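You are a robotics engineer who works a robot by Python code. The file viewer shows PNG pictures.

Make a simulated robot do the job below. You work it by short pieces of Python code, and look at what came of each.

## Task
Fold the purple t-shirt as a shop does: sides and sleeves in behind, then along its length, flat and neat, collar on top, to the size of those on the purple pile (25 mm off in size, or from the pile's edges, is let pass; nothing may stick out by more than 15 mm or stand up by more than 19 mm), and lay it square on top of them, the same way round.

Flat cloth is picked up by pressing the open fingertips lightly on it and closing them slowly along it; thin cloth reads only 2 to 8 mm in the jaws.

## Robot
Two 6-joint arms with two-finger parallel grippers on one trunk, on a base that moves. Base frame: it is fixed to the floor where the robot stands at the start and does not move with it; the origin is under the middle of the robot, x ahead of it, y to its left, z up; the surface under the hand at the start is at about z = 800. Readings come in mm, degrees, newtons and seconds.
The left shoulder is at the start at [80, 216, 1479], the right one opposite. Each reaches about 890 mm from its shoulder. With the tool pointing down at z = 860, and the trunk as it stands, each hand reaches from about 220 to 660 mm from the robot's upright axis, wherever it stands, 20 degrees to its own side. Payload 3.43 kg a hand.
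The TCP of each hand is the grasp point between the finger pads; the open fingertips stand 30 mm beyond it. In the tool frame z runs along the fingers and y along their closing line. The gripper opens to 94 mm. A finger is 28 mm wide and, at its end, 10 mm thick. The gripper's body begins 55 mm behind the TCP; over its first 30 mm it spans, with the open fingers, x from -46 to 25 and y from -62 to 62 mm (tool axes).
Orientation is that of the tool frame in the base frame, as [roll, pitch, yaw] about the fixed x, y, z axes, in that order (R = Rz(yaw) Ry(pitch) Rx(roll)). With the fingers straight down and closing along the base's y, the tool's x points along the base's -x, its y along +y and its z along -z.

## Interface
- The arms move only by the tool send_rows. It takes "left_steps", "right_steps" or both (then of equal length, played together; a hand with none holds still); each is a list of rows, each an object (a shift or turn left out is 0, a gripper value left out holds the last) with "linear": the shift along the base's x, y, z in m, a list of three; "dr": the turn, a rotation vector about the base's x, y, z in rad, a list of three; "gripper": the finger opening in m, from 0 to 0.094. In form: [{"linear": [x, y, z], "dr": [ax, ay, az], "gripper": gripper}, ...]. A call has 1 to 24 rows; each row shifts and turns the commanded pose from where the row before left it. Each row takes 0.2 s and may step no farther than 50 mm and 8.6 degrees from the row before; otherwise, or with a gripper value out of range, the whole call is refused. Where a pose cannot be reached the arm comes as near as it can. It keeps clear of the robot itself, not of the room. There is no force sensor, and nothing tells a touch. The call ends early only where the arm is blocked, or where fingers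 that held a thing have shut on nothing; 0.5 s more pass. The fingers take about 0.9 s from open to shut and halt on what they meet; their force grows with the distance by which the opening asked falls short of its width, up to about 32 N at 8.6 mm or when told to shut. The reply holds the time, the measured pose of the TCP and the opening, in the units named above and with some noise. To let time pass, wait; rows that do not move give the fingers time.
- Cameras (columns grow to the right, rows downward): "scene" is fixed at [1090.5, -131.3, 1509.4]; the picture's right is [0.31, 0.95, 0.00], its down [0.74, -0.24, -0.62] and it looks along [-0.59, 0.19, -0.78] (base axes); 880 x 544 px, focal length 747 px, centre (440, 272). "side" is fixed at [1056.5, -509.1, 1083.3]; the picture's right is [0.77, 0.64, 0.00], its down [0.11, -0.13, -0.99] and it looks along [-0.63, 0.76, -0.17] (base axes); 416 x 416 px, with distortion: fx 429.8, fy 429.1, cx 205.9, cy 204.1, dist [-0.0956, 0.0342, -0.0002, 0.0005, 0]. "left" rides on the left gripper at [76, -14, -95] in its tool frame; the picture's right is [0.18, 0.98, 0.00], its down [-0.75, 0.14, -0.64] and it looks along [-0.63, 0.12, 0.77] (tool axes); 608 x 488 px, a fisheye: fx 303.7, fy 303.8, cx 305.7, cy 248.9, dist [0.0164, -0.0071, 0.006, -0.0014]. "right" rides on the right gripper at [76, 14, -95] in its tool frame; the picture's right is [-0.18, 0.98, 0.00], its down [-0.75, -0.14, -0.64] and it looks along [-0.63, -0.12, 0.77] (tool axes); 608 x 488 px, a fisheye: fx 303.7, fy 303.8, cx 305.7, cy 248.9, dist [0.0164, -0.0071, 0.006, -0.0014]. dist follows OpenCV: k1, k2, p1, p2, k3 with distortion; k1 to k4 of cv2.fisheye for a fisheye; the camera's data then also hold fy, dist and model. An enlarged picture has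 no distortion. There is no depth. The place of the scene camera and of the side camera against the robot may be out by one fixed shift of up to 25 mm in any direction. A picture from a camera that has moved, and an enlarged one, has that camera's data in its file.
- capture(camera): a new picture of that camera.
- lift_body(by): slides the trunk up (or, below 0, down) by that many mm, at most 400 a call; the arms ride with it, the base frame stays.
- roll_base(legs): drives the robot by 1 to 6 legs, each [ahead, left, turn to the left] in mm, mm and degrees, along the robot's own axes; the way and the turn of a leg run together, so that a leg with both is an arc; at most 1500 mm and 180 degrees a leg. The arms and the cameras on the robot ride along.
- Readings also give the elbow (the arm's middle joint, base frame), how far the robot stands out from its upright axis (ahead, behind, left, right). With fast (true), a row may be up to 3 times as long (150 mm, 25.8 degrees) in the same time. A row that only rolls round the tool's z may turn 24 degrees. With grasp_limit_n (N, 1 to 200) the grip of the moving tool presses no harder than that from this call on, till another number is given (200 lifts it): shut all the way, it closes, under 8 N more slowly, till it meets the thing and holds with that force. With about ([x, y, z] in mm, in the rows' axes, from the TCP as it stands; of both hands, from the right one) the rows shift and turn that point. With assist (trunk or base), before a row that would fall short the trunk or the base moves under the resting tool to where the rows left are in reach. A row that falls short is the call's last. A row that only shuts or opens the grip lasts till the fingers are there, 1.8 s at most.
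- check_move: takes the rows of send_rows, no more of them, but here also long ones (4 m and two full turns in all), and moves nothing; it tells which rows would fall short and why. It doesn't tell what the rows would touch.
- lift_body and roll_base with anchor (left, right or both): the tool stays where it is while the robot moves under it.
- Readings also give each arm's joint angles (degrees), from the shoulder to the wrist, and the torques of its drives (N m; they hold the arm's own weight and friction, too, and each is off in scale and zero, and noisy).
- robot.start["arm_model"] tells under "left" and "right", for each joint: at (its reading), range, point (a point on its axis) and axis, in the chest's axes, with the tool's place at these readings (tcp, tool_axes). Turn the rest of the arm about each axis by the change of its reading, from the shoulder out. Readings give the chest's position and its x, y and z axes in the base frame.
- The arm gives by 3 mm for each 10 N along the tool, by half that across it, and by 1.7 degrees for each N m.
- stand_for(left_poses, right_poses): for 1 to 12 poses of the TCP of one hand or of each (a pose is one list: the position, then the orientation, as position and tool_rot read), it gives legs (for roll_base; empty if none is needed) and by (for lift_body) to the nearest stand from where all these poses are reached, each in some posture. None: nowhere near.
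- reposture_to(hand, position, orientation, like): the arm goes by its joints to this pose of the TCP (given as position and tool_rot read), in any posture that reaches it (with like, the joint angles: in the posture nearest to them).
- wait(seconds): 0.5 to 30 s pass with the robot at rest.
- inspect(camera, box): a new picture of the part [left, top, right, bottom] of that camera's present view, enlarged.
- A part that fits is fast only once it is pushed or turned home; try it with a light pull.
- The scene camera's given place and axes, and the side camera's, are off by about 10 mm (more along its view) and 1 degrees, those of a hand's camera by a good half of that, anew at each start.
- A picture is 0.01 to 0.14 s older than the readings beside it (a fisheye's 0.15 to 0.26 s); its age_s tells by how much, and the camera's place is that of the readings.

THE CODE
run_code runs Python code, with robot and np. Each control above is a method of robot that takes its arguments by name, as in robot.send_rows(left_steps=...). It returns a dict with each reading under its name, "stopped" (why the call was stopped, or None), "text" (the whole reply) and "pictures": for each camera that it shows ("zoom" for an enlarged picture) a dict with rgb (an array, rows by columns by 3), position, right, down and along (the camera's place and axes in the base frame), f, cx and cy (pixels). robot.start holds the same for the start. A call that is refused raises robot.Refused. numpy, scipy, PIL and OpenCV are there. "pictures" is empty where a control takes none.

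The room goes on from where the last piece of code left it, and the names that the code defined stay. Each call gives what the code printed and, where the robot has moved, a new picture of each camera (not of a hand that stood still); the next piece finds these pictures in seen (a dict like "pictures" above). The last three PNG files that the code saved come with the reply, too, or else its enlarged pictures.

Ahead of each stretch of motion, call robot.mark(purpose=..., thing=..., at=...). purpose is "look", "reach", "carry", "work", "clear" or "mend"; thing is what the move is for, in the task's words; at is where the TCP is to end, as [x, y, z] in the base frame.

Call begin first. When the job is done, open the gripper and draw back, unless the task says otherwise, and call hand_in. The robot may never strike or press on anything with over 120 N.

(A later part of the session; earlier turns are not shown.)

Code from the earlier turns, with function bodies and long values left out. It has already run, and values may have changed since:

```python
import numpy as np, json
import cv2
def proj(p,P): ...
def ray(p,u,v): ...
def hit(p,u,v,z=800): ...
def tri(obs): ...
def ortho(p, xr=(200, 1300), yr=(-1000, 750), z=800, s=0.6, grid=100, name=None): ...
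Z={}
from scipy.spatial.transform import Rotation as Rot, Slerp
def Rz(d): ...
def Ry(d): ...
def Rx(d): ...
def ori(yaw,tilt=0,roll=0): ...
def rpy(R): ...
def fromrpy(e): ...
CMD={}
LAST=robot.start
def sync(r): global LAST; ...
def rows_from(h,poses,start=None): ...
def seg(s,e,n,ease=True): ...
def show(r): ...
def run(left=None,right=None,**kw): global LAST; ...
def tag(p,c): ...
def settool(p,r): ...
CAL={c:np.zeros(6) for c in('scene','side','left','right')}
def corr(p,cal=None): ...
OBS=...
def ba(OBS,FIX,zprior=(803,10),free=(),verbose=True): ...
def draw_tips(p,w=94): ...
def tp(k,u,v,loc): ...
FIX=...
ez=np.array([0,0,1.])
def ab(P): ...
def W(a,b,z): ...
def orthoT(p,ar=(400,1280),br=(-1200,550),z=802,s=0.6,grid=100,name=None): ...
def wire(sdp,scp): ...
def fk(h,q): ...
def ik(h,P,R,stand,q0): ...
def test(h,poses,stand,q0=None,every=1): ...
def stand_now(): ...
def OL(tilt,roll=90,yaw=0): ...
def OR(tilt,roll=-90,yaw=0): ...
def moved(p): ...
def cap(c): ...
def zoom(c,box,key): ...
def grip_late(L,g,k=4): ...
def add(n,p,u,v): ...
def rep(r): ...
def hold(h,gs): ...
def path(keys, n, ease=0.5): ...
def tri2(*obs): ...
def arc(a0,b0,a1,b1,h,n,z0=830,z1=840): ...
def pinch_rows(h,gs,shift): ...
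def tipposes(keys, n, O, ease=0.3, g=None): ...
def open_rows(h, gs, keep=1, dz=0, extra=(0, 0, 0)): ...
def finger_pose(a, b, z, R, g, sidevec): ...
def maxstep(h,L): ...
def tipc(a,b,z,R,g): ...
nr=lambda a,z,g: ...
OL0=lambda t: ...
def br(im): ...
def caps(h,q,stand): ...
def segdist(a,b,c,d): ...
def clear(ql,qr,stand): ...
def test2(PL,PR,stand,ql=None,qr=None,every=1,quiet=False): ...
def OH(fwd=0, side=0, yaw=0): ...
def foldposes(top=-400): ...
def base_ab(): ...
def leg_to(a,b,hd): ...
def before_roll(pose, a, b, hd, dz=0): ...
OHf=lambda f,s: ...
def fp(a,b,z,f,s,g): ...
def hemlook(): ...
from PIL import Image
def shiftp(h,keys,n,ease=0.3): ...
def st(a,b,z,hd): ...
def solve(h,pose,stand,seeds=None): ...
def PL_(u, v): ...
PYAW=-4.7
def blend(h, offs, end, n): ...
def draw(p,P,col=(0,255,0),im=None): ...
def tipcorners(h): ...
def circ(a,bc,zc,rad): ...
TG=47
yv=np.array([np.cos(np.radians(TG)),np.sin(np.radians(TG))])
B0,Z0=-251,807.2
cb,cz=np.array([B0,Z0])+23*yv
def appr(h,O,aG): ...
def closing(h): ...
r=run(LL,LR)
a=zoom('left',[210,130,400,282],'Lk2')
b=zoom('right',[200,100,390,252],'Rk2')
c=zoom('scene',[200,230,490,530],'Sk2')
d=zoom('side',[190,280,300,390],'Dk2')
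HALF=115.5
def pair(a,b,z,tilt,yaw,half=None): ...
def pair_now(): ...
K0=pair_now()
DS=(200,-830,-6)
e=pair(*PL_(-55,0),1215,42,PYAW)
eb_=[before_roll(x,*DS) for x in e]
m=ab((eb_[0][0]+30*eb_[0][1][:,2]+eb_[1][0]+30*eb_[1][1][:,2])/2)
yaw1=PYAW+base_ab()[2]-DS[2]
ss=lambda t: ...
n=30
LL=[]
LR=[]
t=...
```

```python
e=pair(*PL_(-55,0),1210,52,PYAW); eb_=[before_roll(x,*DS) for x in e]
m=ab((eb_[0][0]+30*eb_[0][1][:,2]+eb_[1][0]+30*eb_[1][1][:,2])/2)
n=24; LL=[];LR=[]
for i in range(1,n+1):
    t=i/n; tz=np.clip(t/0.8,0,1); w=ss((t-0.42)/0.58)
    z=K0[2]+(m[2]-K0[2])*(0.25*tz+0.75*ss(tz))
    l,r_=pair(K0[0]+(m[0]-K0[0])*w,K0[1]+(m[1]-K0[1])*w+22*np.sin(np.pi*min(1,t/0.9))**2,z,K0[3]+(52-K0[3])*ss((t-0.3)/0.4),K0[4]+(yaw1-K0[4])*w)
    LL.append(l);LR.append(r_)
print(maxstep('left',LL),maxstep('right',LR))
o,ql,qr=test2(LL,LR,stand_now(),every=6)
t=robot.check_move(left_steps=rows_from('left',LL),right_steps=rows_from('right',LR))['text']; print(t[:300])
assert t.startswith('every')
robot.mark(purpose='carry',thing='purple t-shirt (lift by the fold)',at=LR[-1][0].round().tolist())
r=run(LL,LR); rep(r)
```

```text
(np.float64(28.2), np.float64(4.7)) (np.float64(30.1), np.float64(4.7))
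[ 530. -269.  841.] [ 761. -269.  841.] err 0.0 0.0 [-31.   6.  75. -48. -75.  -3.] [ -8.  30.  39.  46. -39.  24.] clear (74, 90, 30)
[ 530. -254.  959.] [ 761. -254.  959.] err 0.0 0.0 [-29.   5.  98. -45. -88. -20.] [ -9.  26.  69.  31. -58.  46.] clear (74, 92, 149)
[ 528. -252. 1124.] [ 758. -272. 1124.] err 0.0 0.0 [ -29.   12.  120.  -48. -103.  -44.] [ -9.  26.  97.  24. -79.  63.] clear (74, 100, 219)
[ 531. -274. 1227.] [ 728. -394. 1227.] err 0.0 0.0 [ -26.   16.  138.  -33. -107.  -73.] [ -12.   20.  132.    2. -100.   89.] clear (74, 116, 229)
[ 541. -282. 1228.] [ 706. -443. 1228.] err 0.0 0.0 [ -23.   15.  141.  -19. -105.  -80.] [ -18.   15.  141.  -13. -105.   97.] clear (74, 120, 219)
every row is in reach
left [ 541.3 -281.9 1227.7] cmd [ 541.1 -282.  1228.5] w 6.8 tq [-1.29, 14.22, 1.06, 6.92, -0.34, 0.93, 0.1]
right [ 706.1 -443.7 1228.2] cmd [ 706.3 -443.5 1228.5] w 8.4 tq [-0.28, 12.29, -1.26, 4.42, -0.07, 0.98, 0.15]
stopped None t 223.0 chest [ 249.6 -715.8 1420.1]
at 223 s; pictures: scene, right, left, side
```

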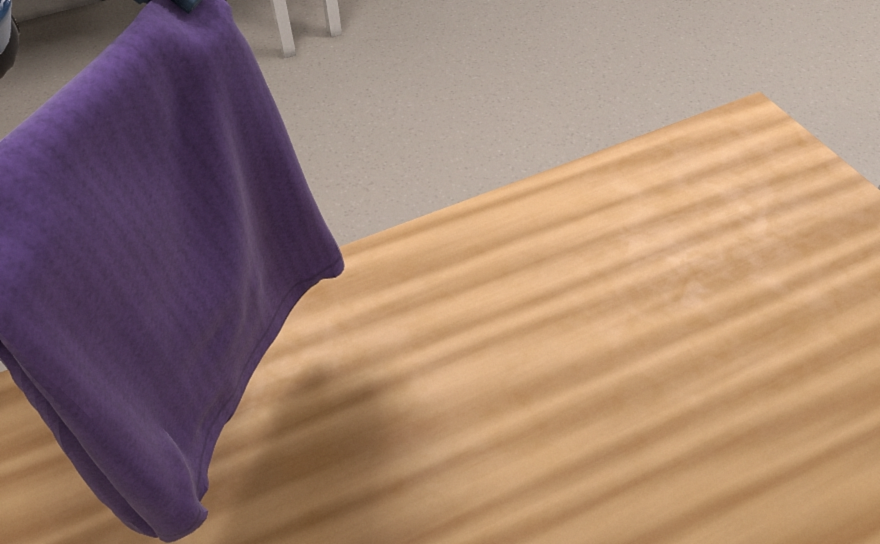

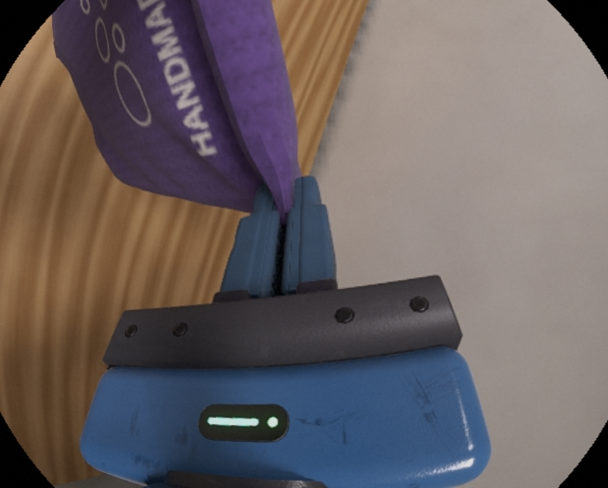

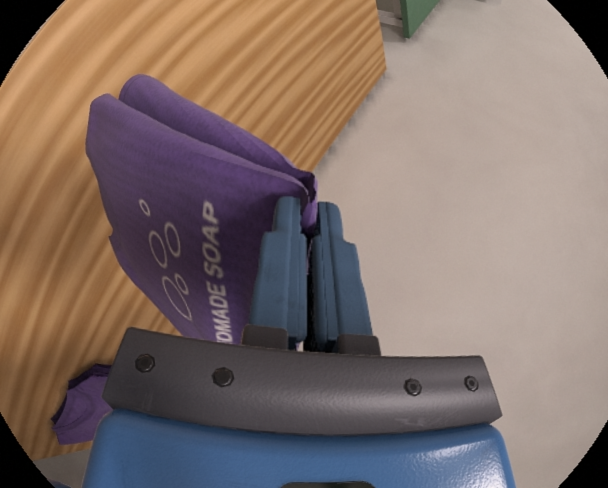

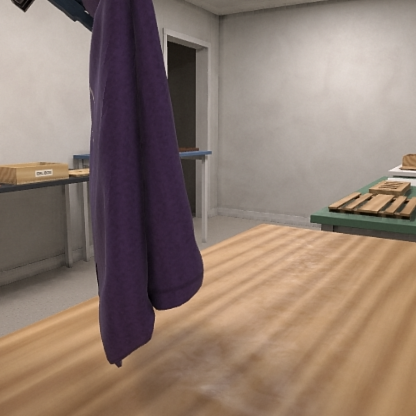

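```python
s28=cap('scene'); d28=cap('side'); l28=cap('left'); r28=cap('right')
d=zoom('side',[60,210,240,390],'Dh'); d2=zoom('side',[60,20,240,200],'Dh2')
Image.fromarray(np.hstack([br(cv2.resize(x['rgb'],(750,750),interpolation=cv2.INTER_CUBIC)) for x in(d2,d)])).save('a.png')
a=zoom('left',[60,60,330,360],'Lh'); b=zoom('right',[30,0,310,240],'Rh')
Image.fromarray(np.hstack([br(a['rgb']),br(b['rgb'])])).save('b.png')
p=zoom('left',[40,350,130,455],'pile5'); c=zoom('scene',[0,300,330,544],'Sh')
Image.fromarray(np.hstack([br(p['rgb'])[:544],br(c['rgb'])])).save('c.png')
```

```text
at 224 s; pictures: a.png, b.png, c.png
```

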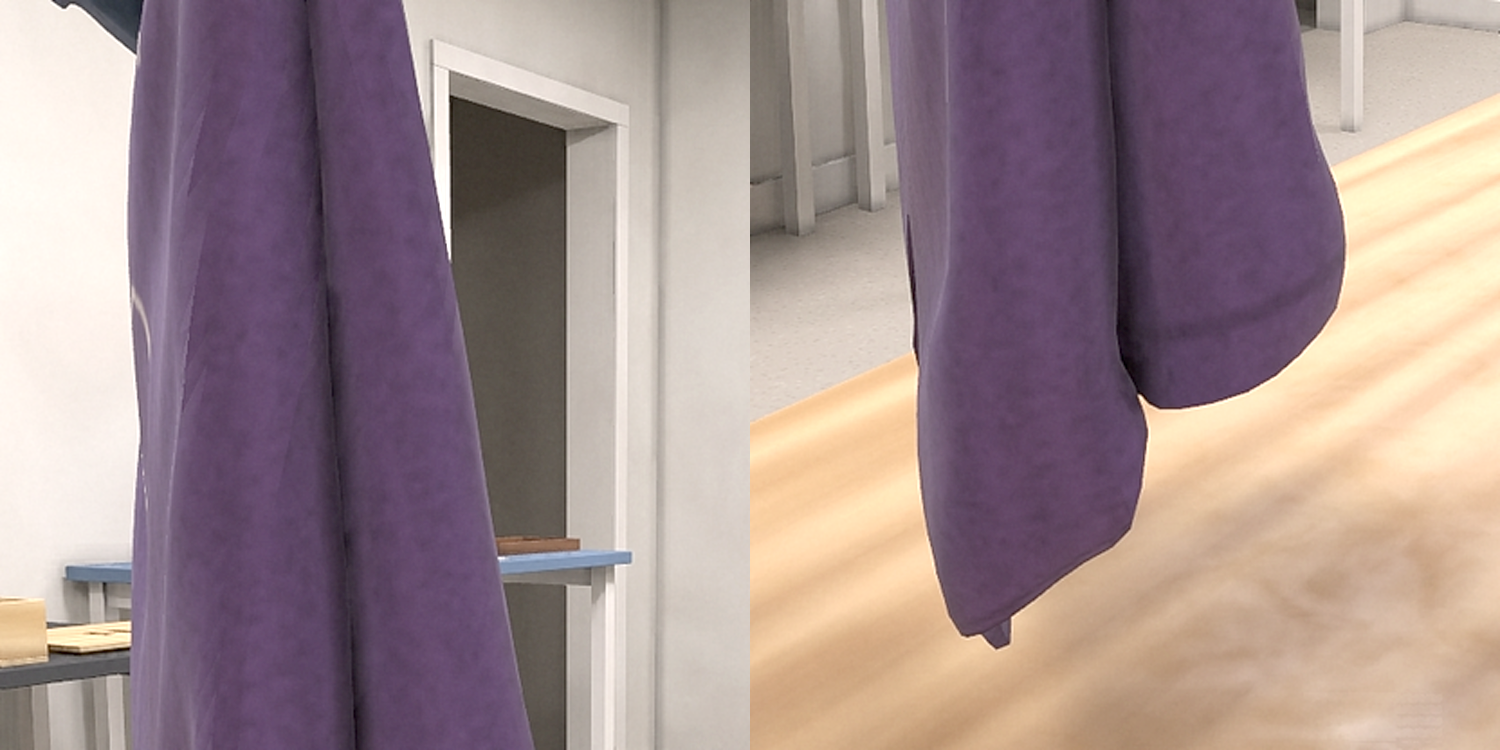

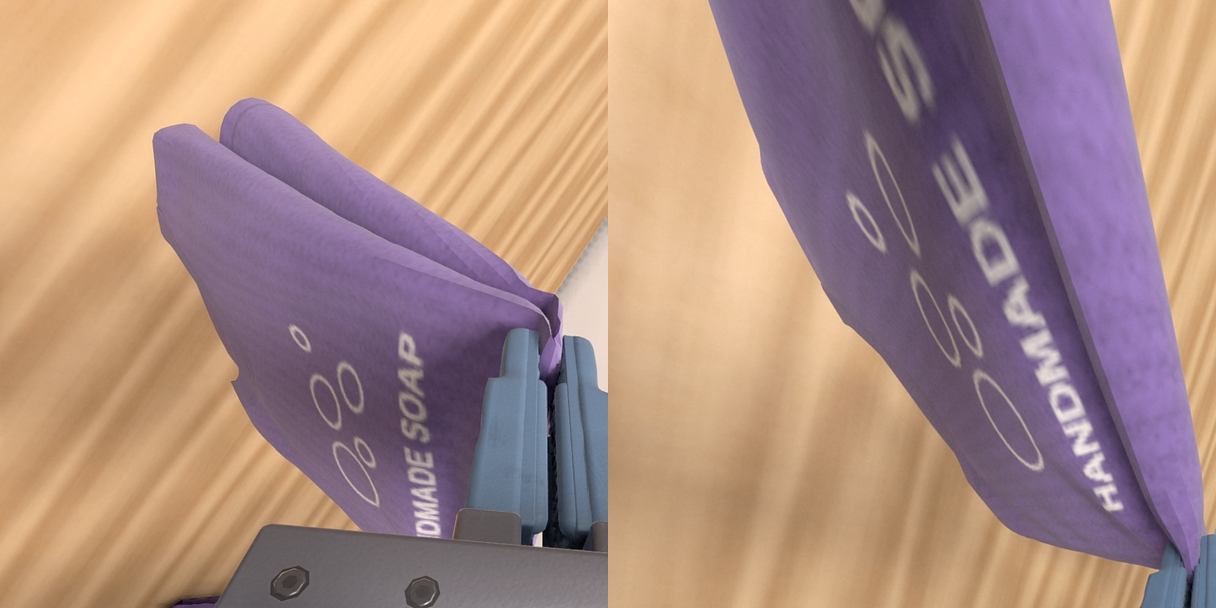

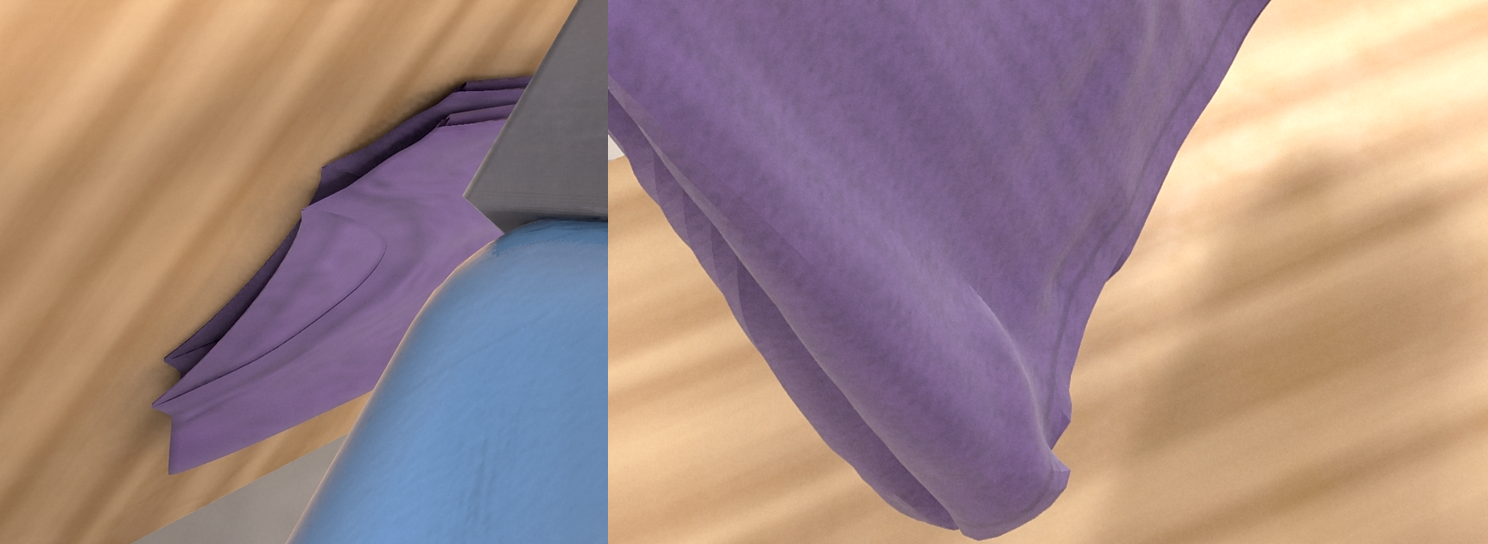

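```python
import copy
OBS0={k:list(v) for k,v in OBS.items()}; CAL0={k:v.copy() for k,v in CAL.items()}
print({k:len(v) for k,v in OBS.items() if k.startswith('p_') or k.startswith('TC')})
for n_,u,v in[('p_cl',374,185),('p_cr',227,83),('p_sr',162,96),('p_bcl',414,198),('p_bcr',266,88),('p_low',444,298),('p_sl',432,291),('p_fl',433,556),('TC3',225,413)]: add(n_,Z['pile3'],u,v)
for n_,u,v in[('p_cl',189,134),('p_bcl',242,120),('p_sl',339,163),('p_low',362,166),('p_blow',401,159),('p_fr',330,426),('TC3',360,453)]: add(n_,Z['pile4'],u,v)
for n_,u,v in[('p_cl',302,210),('p_cr',152,405),('p_bcl',323,166),('p_bcr',163,360),('p_sr',170,474),('p_sl',444,124)]: add(n_,Z['pile5'],u,v)
for k in[k for k,v in OBS.items() if len(v)<2 and k.startswith('p_')]: print('single',k)
cal,z0,pts=ba(OBS,FIX)
for k in pts:
    if k.startswith('p_') or k.startswith('TC'): print(k,len(OBS[k]),ab(pts[k]).round(1))
print(CAL0)
print('collar tip',tri2((Z['Dh'],(998-750)*416/750,648*416/750),(Z['Lh'],232,381)))
```

```text
{'TC1': 3, 'TC2': 3, 'TC3': 2, 'p_cl': 2, 'p_cr': 2, 'p_sr': 2, 'p_sl': 2, 'p_low': 2, 'p_bcl': 2, 'p_bcr': 2, 'p_fl': 2, 'p_fr': 2, 'p_blow': 2}
[('U1', 'scene', -2.3, 0.4), ('A1', 'scene', 2.8, -0.7), ('S1', 'scene', -4.9, -2.3), ('H1', 'left', -2.1, 0.0), ('TC1', 'scene', 4.6, -0.4), ('TC1', 'side', -6.3, 1.8), ('TC2', 'right', -2.7, -1.2), ('TC2', 'right', 7.0, -1.2), ('TC3', 'right', -3.1, 0.7), ('TC3', 'left', 1.1, 4.1), ('p_sl', 'right', 2.7, 1.9), ('p_sl', 'left', -6.1, 2.2), ('p_fr', 'right', -2.8, -1.0), ('p_fr', 'right', -2.4, 1.5), ('p_fr', 'right', 3.4, 0.4), ('fix', 'scene', -0.8, 3.2), ('fix', 'scene', -3.4, 1.0), ('fix', 'side', 2.5, -0.3), ('fix', 'scene', 3.4, -2.0), ('fix', 'scene', -3.7, 0.3), ('fix', 'left', 14.6, 1.0), ('fix', 'left', 11.6, 3.8), ('fix', 'left',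 -14.3, -1.8), ('fix', 'left', -11.8, -8.2), ('fix', 'right', 6.0, -8.0), ('fix', 'right', 5.6, -9.9), ('fix', 'right', -8.3, 1.6)]
z0 802.4488952569728 cost 116.44088291688587
scene [ -6.75 -16.78 -15.74  -0.95   0.32   0.69]
side [10.27 -6.44 -4.66 -0.31 -0.06  0.98]
left [ 8.08  0.34  2.75 -0.22 -0.04  1.04]
right [  5.48   8.85 -11.92   0.5   -0.61  -0.  ]
TC1 3 [456.2 481.7 799.9]
TC2 3 [  456.2 -1169.1   799.3]
TC3 4 [ 1257.4 -1169.    799. ]
p_cl 5 [ 801.8 -840.5  813. ]
p_cr 4 [ 792.4 -989.1  813.5]
p_sr 4 [  824.  -1052.8   827.7]
p_sl 5 [ 847.9 -778.1  823.4]
p_low 4 [ 859.  -778.3  813.5]
p_bcl 5 [ 811.5 -825.5  793.5]
p_bcr 4 [ 795.7 -975.4  793.1]
p_fl 3 [1164.7 -802.3  823.6]
p_fr 3 [ 1135.5 -1070.2   832.3]
p_blow 3 [ 871.8 -765.5  796.2]
{'scene': array([ -8.00173641, -18.50419398, -15.59151079,  -0.91088918,
         0.25980193,   0.57284242]), 'side': array([ 9.41327339e+00, -8.13992079e+00, -6.47299066e+00, -2.35708146e-01,
        6.48977252e-03,  8.82804155e-01]), 'left': array([ 7.04148771,  0.85517207,  3.6895138 , -0.1708455 ,  0.07049435,
        1.19169566]), 'right': array([  5.03749677,   8.69714586, -11.08182354,   0.43265641,
        -0.43399967,   0.0653768 ])}
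collar tip (array([ 711. , -417.4,  859.7]), [4.7, 4.7])
at 224 s; pictures: none, as the robot has not moved
```

```python
CAL.update(cal); P0ab=np.array([797.,-910.])
DS=(200,-805,-9); leg=leg_to(*DS); print(leg)
robot.mark(purpose='carry',thing='purple t-shirt (to the purple pile)',at=W(715,-1010,1228).round().tolist())
r=robot.roll_base(legs=[leg]); sync(r); print(r['stopped'],base_ab()); rep(r); print(pair_now().round(1))
l29=cap('left'); r29=cap('right')
Image.fromarray(np.hstack([br(l29['rgb']),br(r29['rgb'])])).save('a.png')
```

```text
[-73.6, -70.0, -53.35]
None (np.float64(202.97661921686145), np.float64(-799.7489931542854), -9.15)
left [ 726.6 -778.5 1227.8] cmd [ 726.6 -778.5 1227.8] w 6.8 tq [-1.32, 13.56, 0.79, 6.65, -0.19, 0.91, 0.07]
right [  694.9 -1006.8  1227.7] cmd [  694.9 -1006.8  1227.7] w 8.0 tq [-0.39, 12.24, -1.21, 4.48, -0.13, 0.97, 0.16]
stopped None t 226.8 chest [ 204.3 -801.5 1420.1]
[ 734.1 -895.9 1209.2   51.8   -7.9  115.3]
at 228 s; pictures: scene, right, left, side, a.png
```

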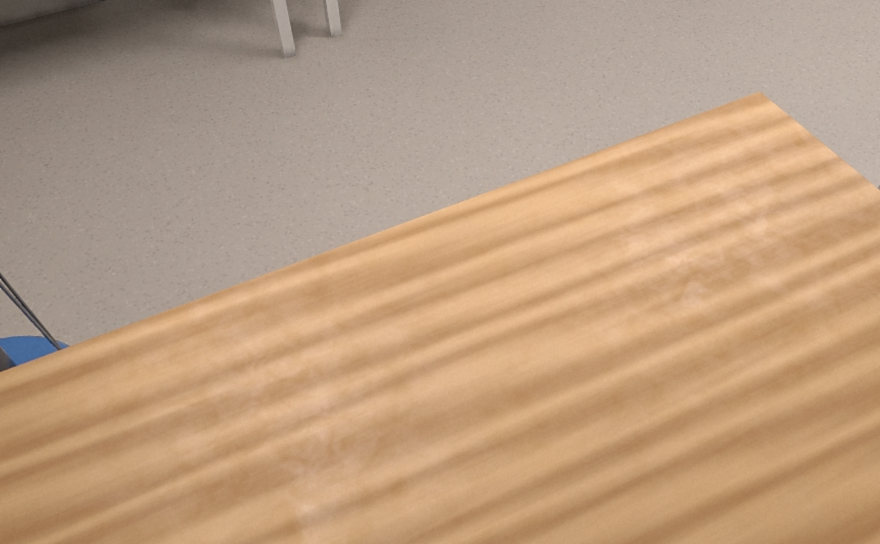

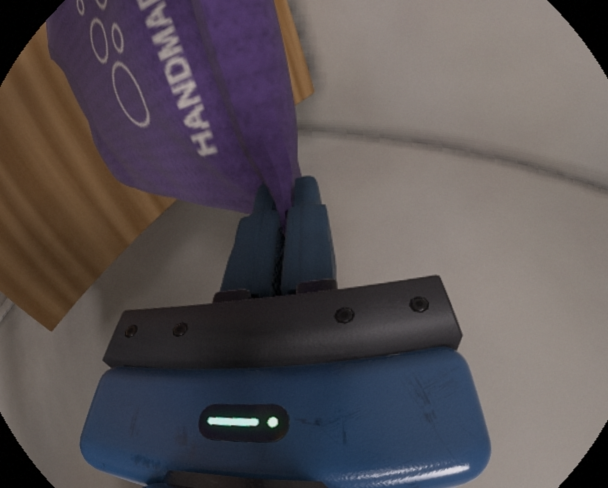

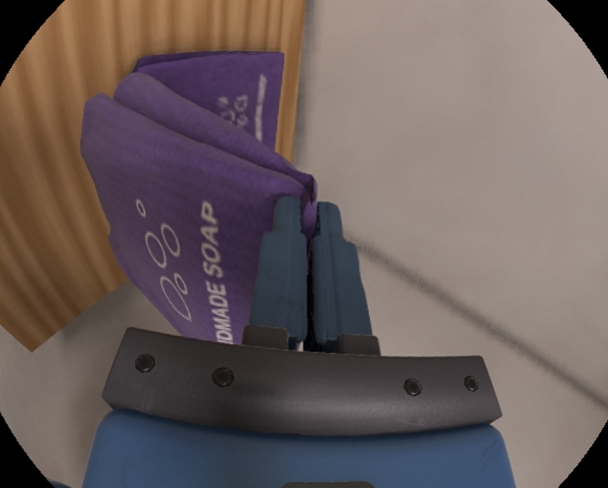

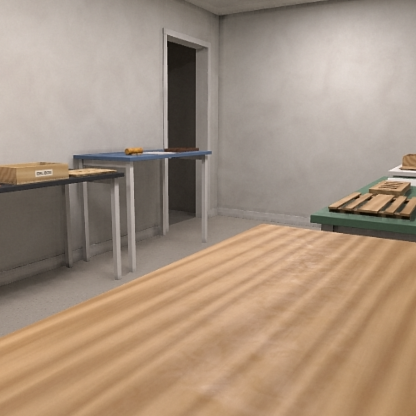

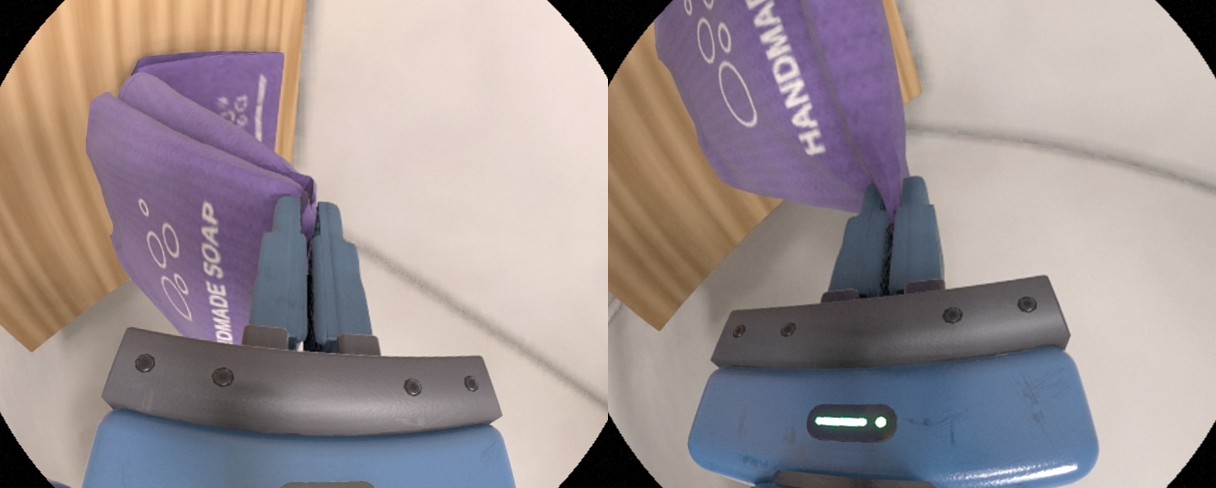

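```python
a=zoom('left',[120,20,300,170],'pile6'); b=zoom('left',[50,80,170,280],'col6'); c=zoom('right',[30,0,150,200],'col7')
Image.fromarray(br(cv2.resize(a['rgb'],(1216,1216),interpolation=cv2.INTER_CUBIC))).save('a.png')
Image.fromarray(np.hstack([br(b['rgb']),br(c['rgb'])])).save('b.png')
e1=zoom('left',[10,325,60,375],'tc2l'); e2=zoom('right',[28,305,78,355],'tc2r'); e3=zoom('right',[290,70,340,120],'tc3r')
ims=[]
for e_,k in((e1,'TC2'),(e2,'TC2'),(e3,'TC3')): ims.append(draw(e_,[pts[k]]))
Image.fromarray(np.hstack(ims)).save('c.png')
```

```text
at 229 s; pictures: a.png, b.png, c.png
```

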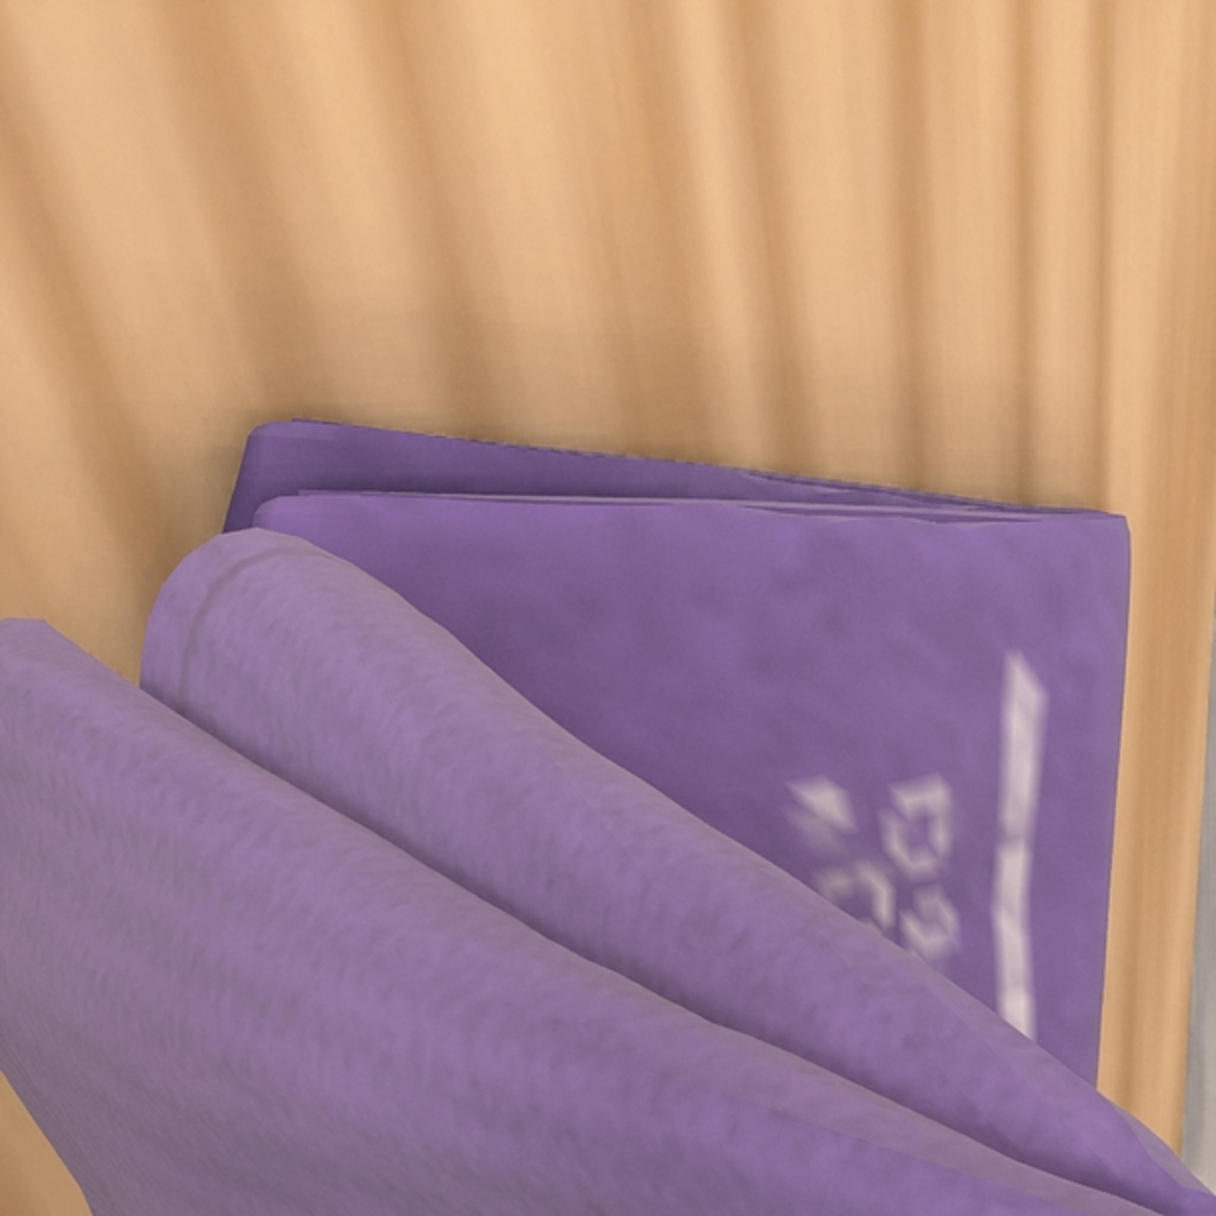

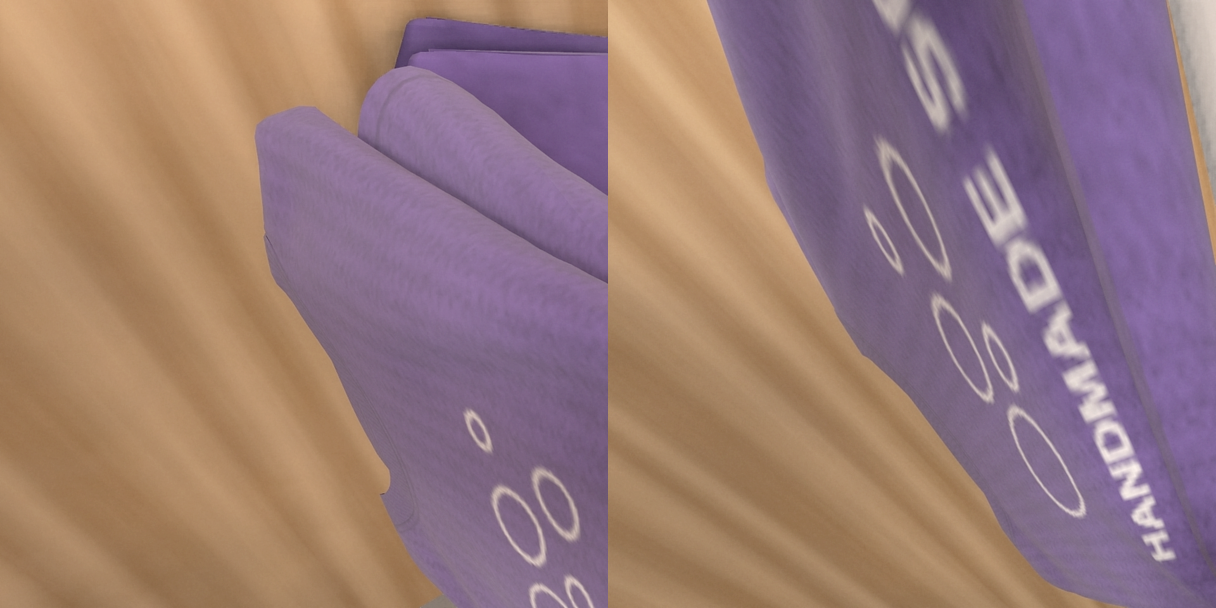

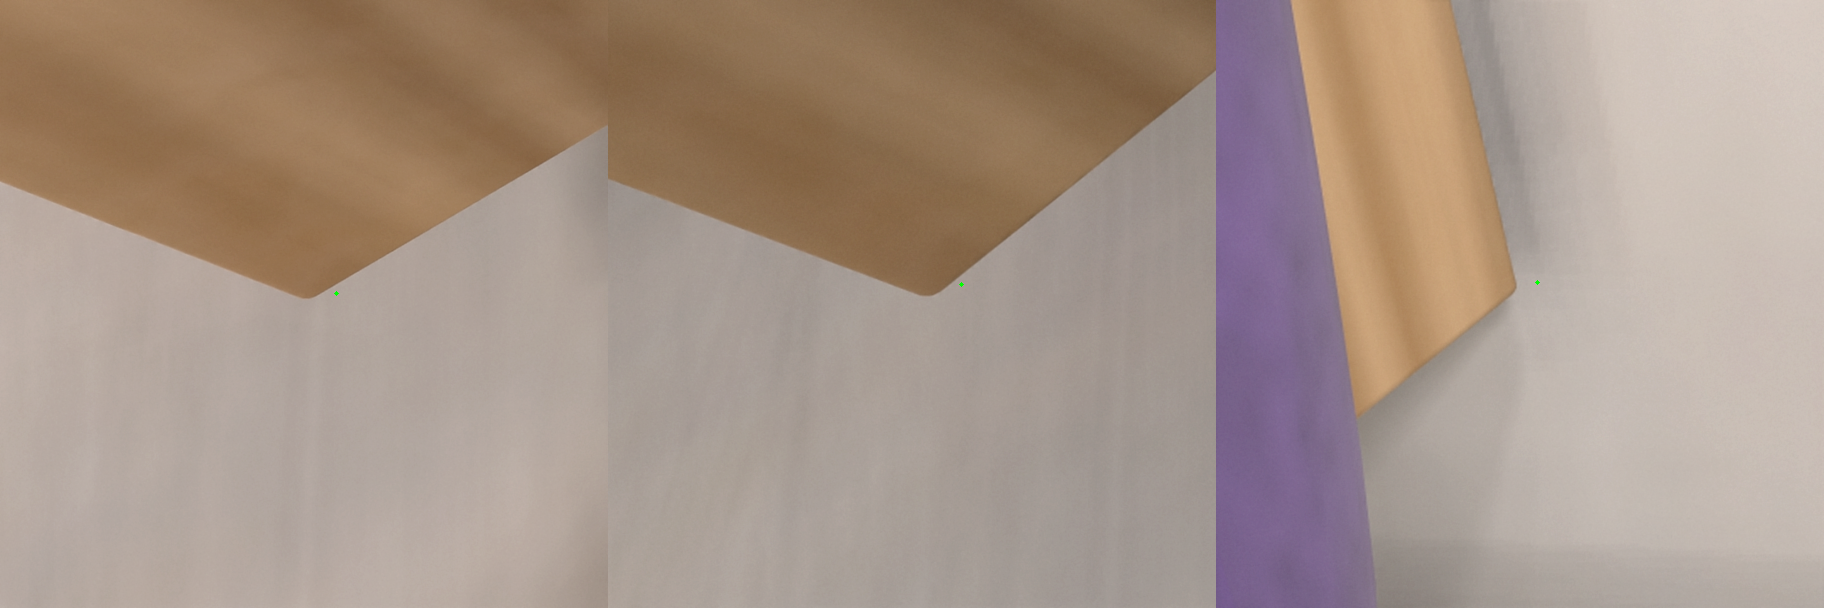

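```python
add('TC2',Z['tc2l'],309,301); add('TC2',Z['tc2r'],321,298); add('TC3',Z['tc3r'],302,291)
for n_,u,v in[('p_sl',266,503),('p_low',300,491),('p_blow',296,419),('p_fl',1127,521)]: add(n_,Z['pile6'],u/2,v/2)
cal,z0,pts=ba(OBS,FIX)
for k in pts:
    if k.startswith('p_') or k.startswith('TC'): print(k,len(OBS[k]),ab(pts[k]).round(1))
CAL.update(cal)
q=corr(Z['pile6'])
for n_,u,v,z in[('sl',266,503,826),('top edge mid',720,510,830),('top edge far',1000,521,830),('fl',1127,521,830),('far edge',1100,1080,828),('bsl',258,428,806)]:
    print(n_,[ab(hit(q,u/2,v/2,zz)).round(1).tolist() for zz in(z,z+8)])
print('right tip',tri2((Z['col6'],381,494),(Z['col7'],863-608,354)))
print('left tip',tri2((Z['col6'],264,236),(Z['col7'],766-608,175)))
print('small circle',tri2((Z['col6'],479,430),(Z['col7'],883-608,240)))
for k in('col6',):
    print([ab(hit(corr(Z[k]),u,v,zz)).round(1).tolist() for u,v,zz in[(381,494,865),(264,236,865),(258,128,885),(315,108,900)]])
```

```text
[('A1', 'scene', 3.5, -0.3), ('S1', 'scene', -4.9, -2.1), ('C1', 'scene', -0.6, 3.1), ('H1', 'left', -2.3, 0.0), ('TC1', 'scene', 4.4, -0.6), ('TC1', 'side', -5.9, 2.2), ('TC2', 'right', -3.6, -1.2), ('TC3', 'right', -4.2, 0.7), ('TC3', 'left', 2.1, 2.1), ('TC3', 'right', 2.3, -3.4), ('p_sl', 'right', 2.8, -0.6), ('p_sl', 'right', -6.1, -2.9), ('p_sl', 'right', 2.1, 1.2), ('p_sl', 'left', -6.7, 2.9), ('p_low', 'right', 2.7, 0.2), ('p_low', 'right', -2.1, -2.4), ('p_bcl', 'right', 1.6, 2.1), ('p_fr', 'right', -2.9, -1.1), ('p_fr', 'right', -2.5, 1.5), ('p_fr', 'right', 3.6, 0.5), ('p_blow', 'right', 3.6, 0.4), ('fix', 'scene', -4.6, 0.0), ('fix', 'scene', 1.6, -2.3), ('fix', 'scene', 3.3, -2.3), ('fix', 'scene', -3.6, -0.1), ('fix', 'left', 7.8, 2.5), ('fix', 'left', 6.4, 7.7), ('fix', 'left', -8.6, -2.5), ('fix',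 'left', -7.1, -6.9), ('fix', 'right', 3.8, -6.4), ('fix', 'right', 4.4, -6.6), ('fix', 'right', -4.5, -0.6)]
z0 801.1966969053583 cost 152.83370487666963
scene [ -9.95 -19.46 -13.56  -0.86   0.03   0.52]
side [ 9.76 -8.58 -5.78 -0.21 -0.12  0.87]
left [ 7.54  0.26  4.25 -0.39 -0.12  1.16]
right [  4.42   8.53 -11.44   0.39  -0.36   0.1 ]
TC1 3 [457.9 483.  798.7]
TC2 5 [  453.  -1165.5   798. ]
TC3 5 [ 1253.  -1165.6   796.9]
p_cl 5 [ 800.7 -837.8  813. ]
p_cr 4 [ 791.7 -986.4  812.3]
p_sr 4 [  823.  -1050.2   826.1]
p_sl 6 [ 843.5 -772.1  827.1]
p_low 5 [ 856.  -772.8  816.6]
p_bcl 5 [ 810.5 -822.9  793.5]
p_bcr 4 [ 794.9 -972.6  792. ]
p_fl 4 [1163.8 -801.   823. ]
p_fr 3 [ 1134.8 -1069.9   828.4]
p_blow 4 [ 869.3 -761.2  798.3]
sl [[843.2, -772.2, 826.0], [839.8, -770.6, 834.0]]
top edge mid [[971.3, -782.2, 830.0], [965.6, -780.5, 838.0]]
top edge far [[1088.7, -794.0, 830.0], [1080.9, -792.1, 838.0]]
fl [[1157.1, -799.3, 830.0], [1148.1, -797.3, 838.0]]
far edge [[1147.4, -1029.7, 828.0], [1138.6, -1023.5, 836.0]]
bsl [[855.6, -761.1, 806.0], [852.2, -759.8, 814.0]]
right tip (array([ 691.3, -871. , 1025.9]), [0.6, 0.6])
left tip (array([ 719.8, -797.9,  957.6]), [7.0, 7.0])
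small circle (array([ 726.2, -845.6, 1049.6]), [0.6, 0.6])
[[712.6, -991.5, 865.0], [729.1, -829.3, 865.0], [744.3, -781.2, 885.0], [764.2, -773.1, 900.0]]
at 229 s; pictures: none, as the robot has not moved
```

```python
s30=cap('scene'); d30=cap('side')
def floorimg(p,name=None): return orthoT(p,(-1400,700),(-1500,700),z=0,s=0.3,grid=200,name=name)
ims=[]
for p in(s30,d30,Z['floorR'],Z['fl2'],Z['fl3'],l28):
    try:
        floorimg(p,'t.png'); ims.append(np.array(Image.open('t.png').convert('RGB')))
    except Exception as e: print(e)
print(len(ims),ims[0].shape)
Image.fromarray(np.vstack([np.hstack(ims[:3]),np.hstack(ims[3:6])])).save('a.png')
import os; os.remove('t.png')
print(LAST['stands out'])
```

```text
6 (630, 660, 3)
[550.0, 390.0, 380.0, 370.0]
at 229 s; pictures: a.png
```

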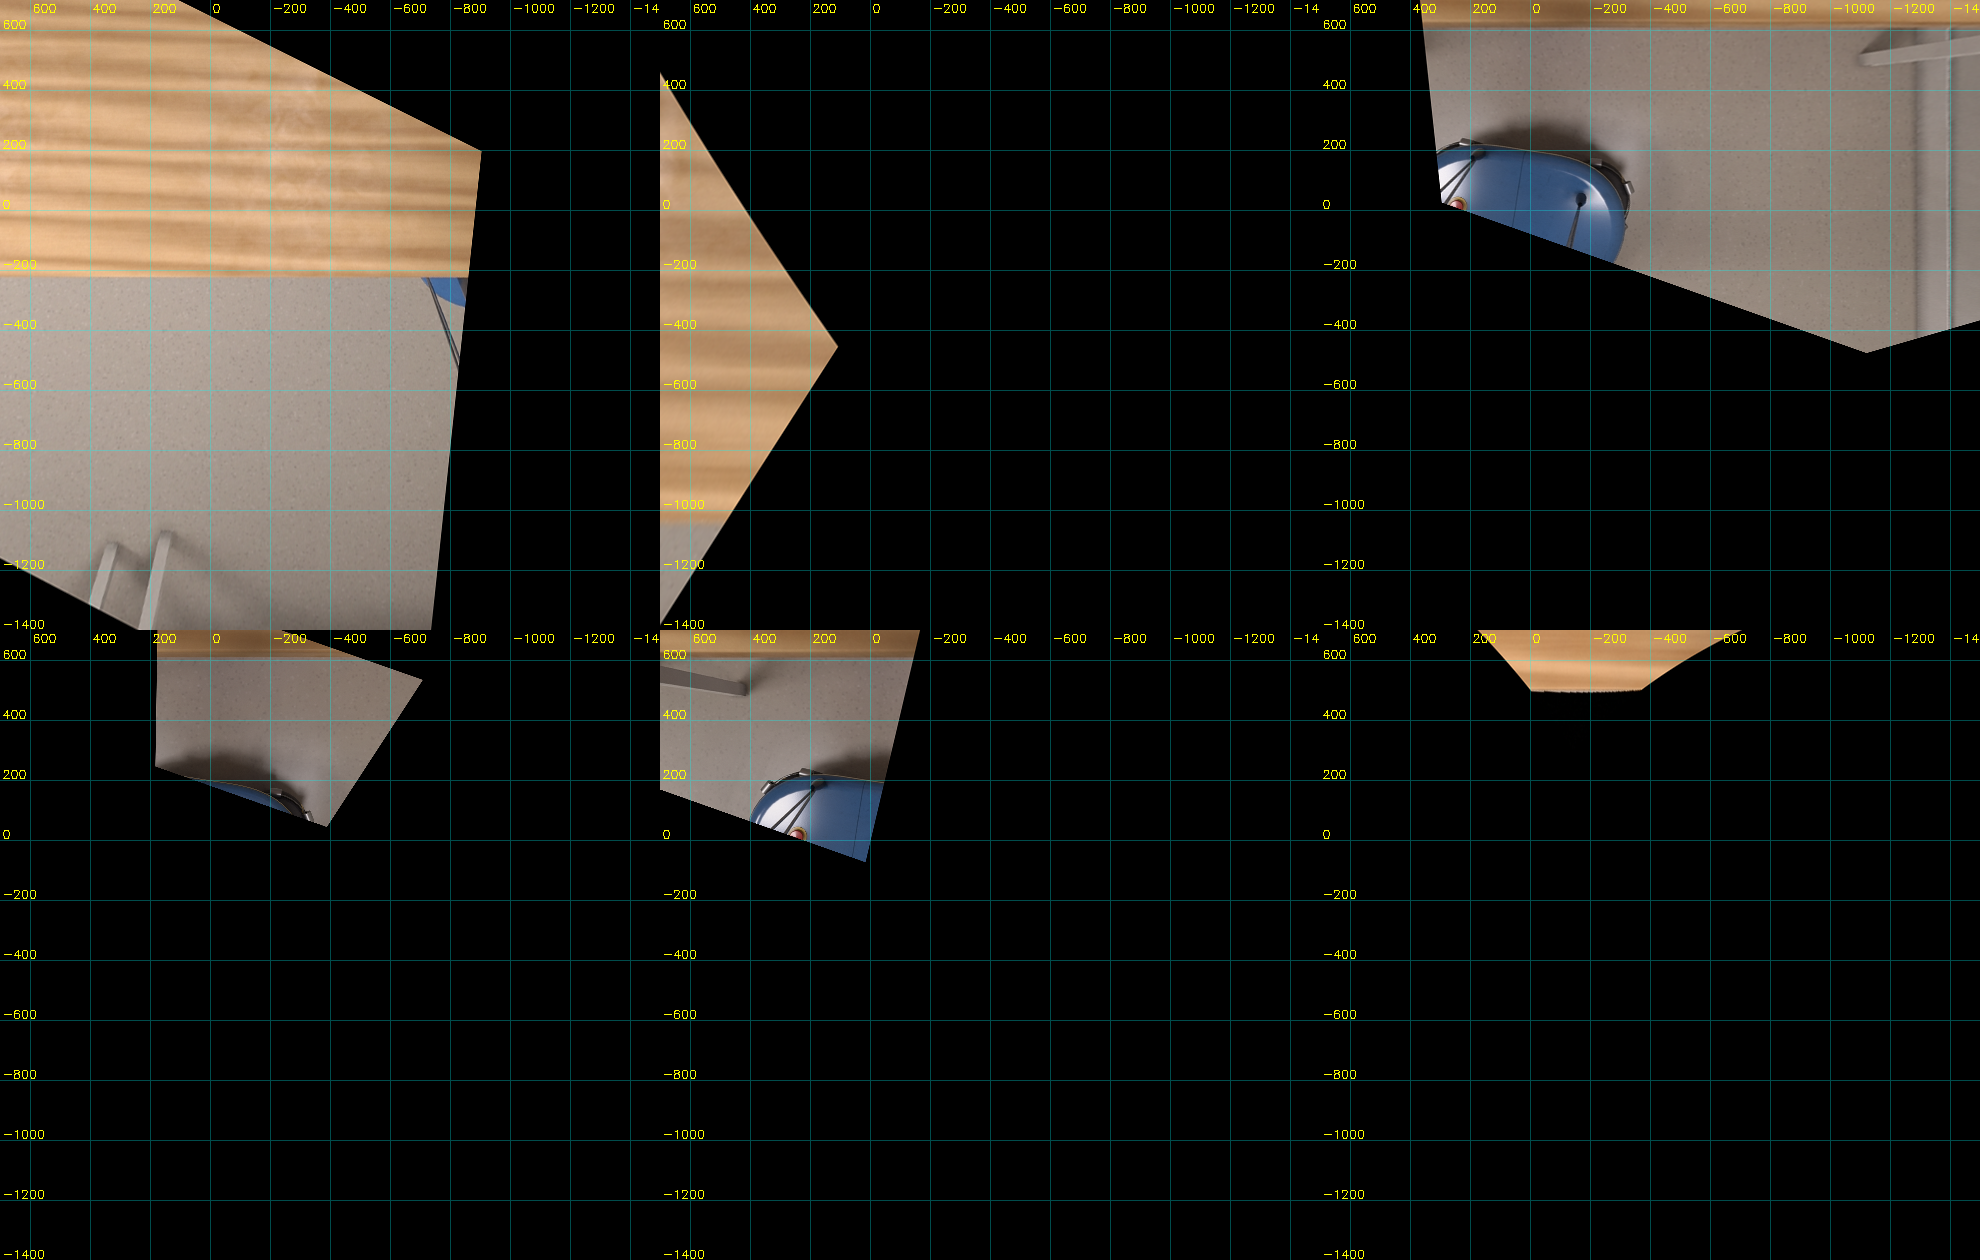

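```python
def rel(P,mid,yaw):
    d=ab(P)[:2]-np.array(mid); c,s=np.cos(np.radians(yaw)),np.sin(np.radians(yaw)); return np.array([d[0]*c+d[1]*s,-d[0]*s+d[1]*c]).round()
for zz in(915,935):
    print(zz,[rel(hit(corr(s28),u,v,zz),(640,-346),45.65) for u,v in[(343,268),(300,295),(240,400),(205,515),(165,540)]],[rel(hit(corr(Z['col6']),u,v,zz),(734.1,-895.9),-7.9) for u,v in[(360,130),(385,75),(415,67)]])
PYAW=-4.5; P0ab=np.array([797.,-906.])
def toUV(a,b):
    d=np.array([a,b])-P0ab; c,s=np.cos(np.radians(PYAW)),np.sin(np.radians(PYAW)); return np.array([d[0]*c+d[1]*s,-d[0]*s+d[1]*c])
print('now',toUV(*pair_now()[:2]))
HD=-7.5; FS=np.array([270,-818]); dirv=np.array([np.cos(np.radians(PYAW)),np.sin(np.radians(PYAW))])
BS=FS-438*dirv; print('back stand',BS)
x,y,h=base_ab(); K=pair_now(); d=K[:2]-[x,y]; th=np.radians(HD-h); m=BS+np.array([[np.cos(th),-np.sin(th)],[np.sin(th),np.cos(th)]])@d
print('hands then',m,toUV(*m),K[4]+HD-h)
u0,v0=toUV(*m)
for zc in(1150,1130):
  S=st(*BS,zc,HD); P=[pair(*PL_(u0+(-165-u0)*t,v0*(1-t)),939,52+(22-52)*t,PYAW) for t in np.linspace(0,1,6)]
  o,ql,qr=test2([p[0] for p in P],[p[1] for p in P],S)
  S=st(*FS,zc,HD); P=[pair(*PL_(u,0),z,t,PYAW) for u,z,t in[(273,939,22),(300,910,24),(325,880,29),(338,862,33),(355,862,39),(380,864,48)]]
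  o,ql,qr=test2([p[0] for p in P],[p[1] for p in P],S,ql,qr)
```

```text
915 [array([ 60., 141.]), array([33., 98.]), array([ 31., -23.]), array([  53., -123.]), array([  33., -150.])] [array([ 22., 121.]), array([ 38., 141.]), array([ 51., 145.])]
935 [array([ 69., 127.]), array([43., 85.]), array([ 41., -31.]), array([  62., -128.]), array([  42., -154.])] [array([ 15., 125.]), array([ 30., 145.]), array([ 42., 148.])]
now [-63.48429656   5.16074698]
back stand [-166.64979218 -783.63491607]
hands then [ 367.03749889 -864.4266967 ] [-431.89887399    7.71067765] -6.239481405027915
[ 353. -747.  957.] [ 334. -978.  957.] err 0.0 0.0 [ -24.   15.  141.  -22. -106.  -79.] [ -16.   15.  141.  -10. -104.   95.] clear (74, 117, 999)
[ 408. -753.  960.] [ 390. -984.  960.] err 0.0 0.0 [ -19.   24.  129.  -17. -109.  -80.] [ -13.   24.  129.   -8. -107.   95.] clear (74, 157, 999)
[ 463. -759.  962.] [ 445. -990.  962.] err 0.0 0.0 [ -16.   33.  115.  -13. -110.  -80.] [ -11.   34.  115.   -6. -108.   95.] clear (74, 198, 162)
[ 519. -765.  964.] [ 501. -995.  964.] err 0.0 0.0 [ -13.   42.  100.  -10. -109.  -79.] [ -10.   43.   98.   -4. -107.   95.] clear (74, 237, 53)
[ 574. -771.  965.] [  556. -1001.   965.] err 0.0 0.0 [ -11.   52.   80.   -7. -105.  -79.] [  -9.   54.   78.   -3. -103.   95.] clear (74, 275, 104)
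[ 630. -777.  967.] [  612. -1007.   967.] err 0.0 0.0 [-10.  66.  53.  -5. -97. -79.] [ -8.  68.  48.  -2. -94.  95.] clear (74, 311, 182)
[1067. -811.  967.] [ 1049. -1042.   967.] err 0.0 0.0 [-10.  66.  53.  -5. -97. -79.] [ -8.  68.  48.  -2. -94.  95.] clear (74, 311, 176)
[1093. -813.  937.] [ 1075. -1044.   937.] err 0.0 0.0 [ -9.  68.  42.  -5. -87. -78.] [ -8.  72.  35.  -2. -82.  95.] clear (74, 318, 158)
[1116. -815.  906.] [ 1097. -1046.   906.] err 0.0 0.0 [ -9.  68.  35.  -6. -75. -78.] [ -8.  73.  24.  -3. -68.  95.] clear (74, 318, 121)
[1127. -816.  887.] [ 1109. -1046.   887.] err 0.0 0.0 [ -9.  67.  33.  -7. -68. -77.] [ -8.  73.  20.  -3. -60.  96.] clear (74, 315, 96)
[1141. -817.  885.] [ 1123. -1048.   885.] err 0.0 0.0 [ -9.  65.  34.  -9. -61. -76.] [ -8.  71.  22.  -4. -54.  96.] clear (74, 311, 86)
[1163. -819.  884.] [ 1145. -1049.   884.] err 0.0 0.2 [ -9.  64.  31. -12. -49. -74.] [ -8.  73.  12.  -6. -38.  98.] clear (74, 309, 72)
[ 353. -747.  957.] [ 334. -978.  957.] err 0.0 0.0 [ -24.   19.  141.  -22. -110.  -80.] [ -16.   18.  142.  -11. -108.   95.] clear (74, 127, 999)
[ 408. -753.  960.] [ 390. -984.  960.] err 0.0 0.0 [ -19.   27.  129.  -17. -112.  -81.] [ -13.   27.  129.   -8. -111.   94.] clear (74, 168, 999)
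[ 463. -759.  962.] [ 445. -990.  962.] err 0.0 0.0 [ -16.   36.  116.  -13. -112.  -80.] [ -11.   36.  115.   -6. -111.   94.] clear (74, 207, 162)
[ 519. -765.  964.] [ 501. -995.  964.] err 0.0 0.0 [ -13.   44.  100.  -10. -111.  -80.] [ -10.   45.   98.   -4. -109.   94.] clear (74, 245, 44)
[ 574. -771.  965.] [  556. -1001.   965.] err 0.0 0.0 [ -11.   54.   80.   -7. -107.  -79.] [  -9.   56.   78.   -3. -105.   94.] clear (74, 280, 96)
[ 630. -777.  967.] [  612. -1007.   967.] err 0.0 0.0 [-10.  68.  53.  -5. -99. -79.] [ -8.  70.  48.  -2. -96.  95.] clear (74, 316, 174)
[1067. -811.  967.] [ 1049. -1042.   967.] err 0.0 0.0 [-10.  68.  53.  -5. -99. -79.] [ -8.  70.  48.  -2. -96.  95.] clear (74, 316, 168)
[1093. -813.  937.] [ 1075. -1044.   937.] err 0.0 0.0 [ -9.  70.  42.  -5. -88. -79.] [ -8.  73.  35.  -2. -84.  95.] clear (74, 321, 158)
[1116. -815.  906.] [ 1097. -1046.   906.] err 0.0 0.0 [ -9.  69.  36.  -6. -77. -78.] [ -8.  74.  26.  -2. -71.  95.] clear (74, 320, 121)
[1127. -816.  887.] [ 1109. -1046.   887.] err 0.0 0.0 [ -9.  67.  35.  -7. -70. -77.] [ -8.  73.  25.  -3. -64.  95.] clear (74, 316, 96)
[1141. -817.  885.] [ 1123. -1048.   885.] err 0.0 0.0 [ -9.  66.  36.  -9. -64. -77.] [ -8.  70.  26.  -4. -58.  96.] clear (74, 312, 86)
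[1163. -819.  884.] [ 1145. -1049.   884.] err 0.0 0.0 [ -9.  64.  35. -12. -52. -75.] [ -8.  70.  24.  -5. -46.  97.] clear (74, 309, 72)
at 229 s; pictures: none, as the robot has not moved
```

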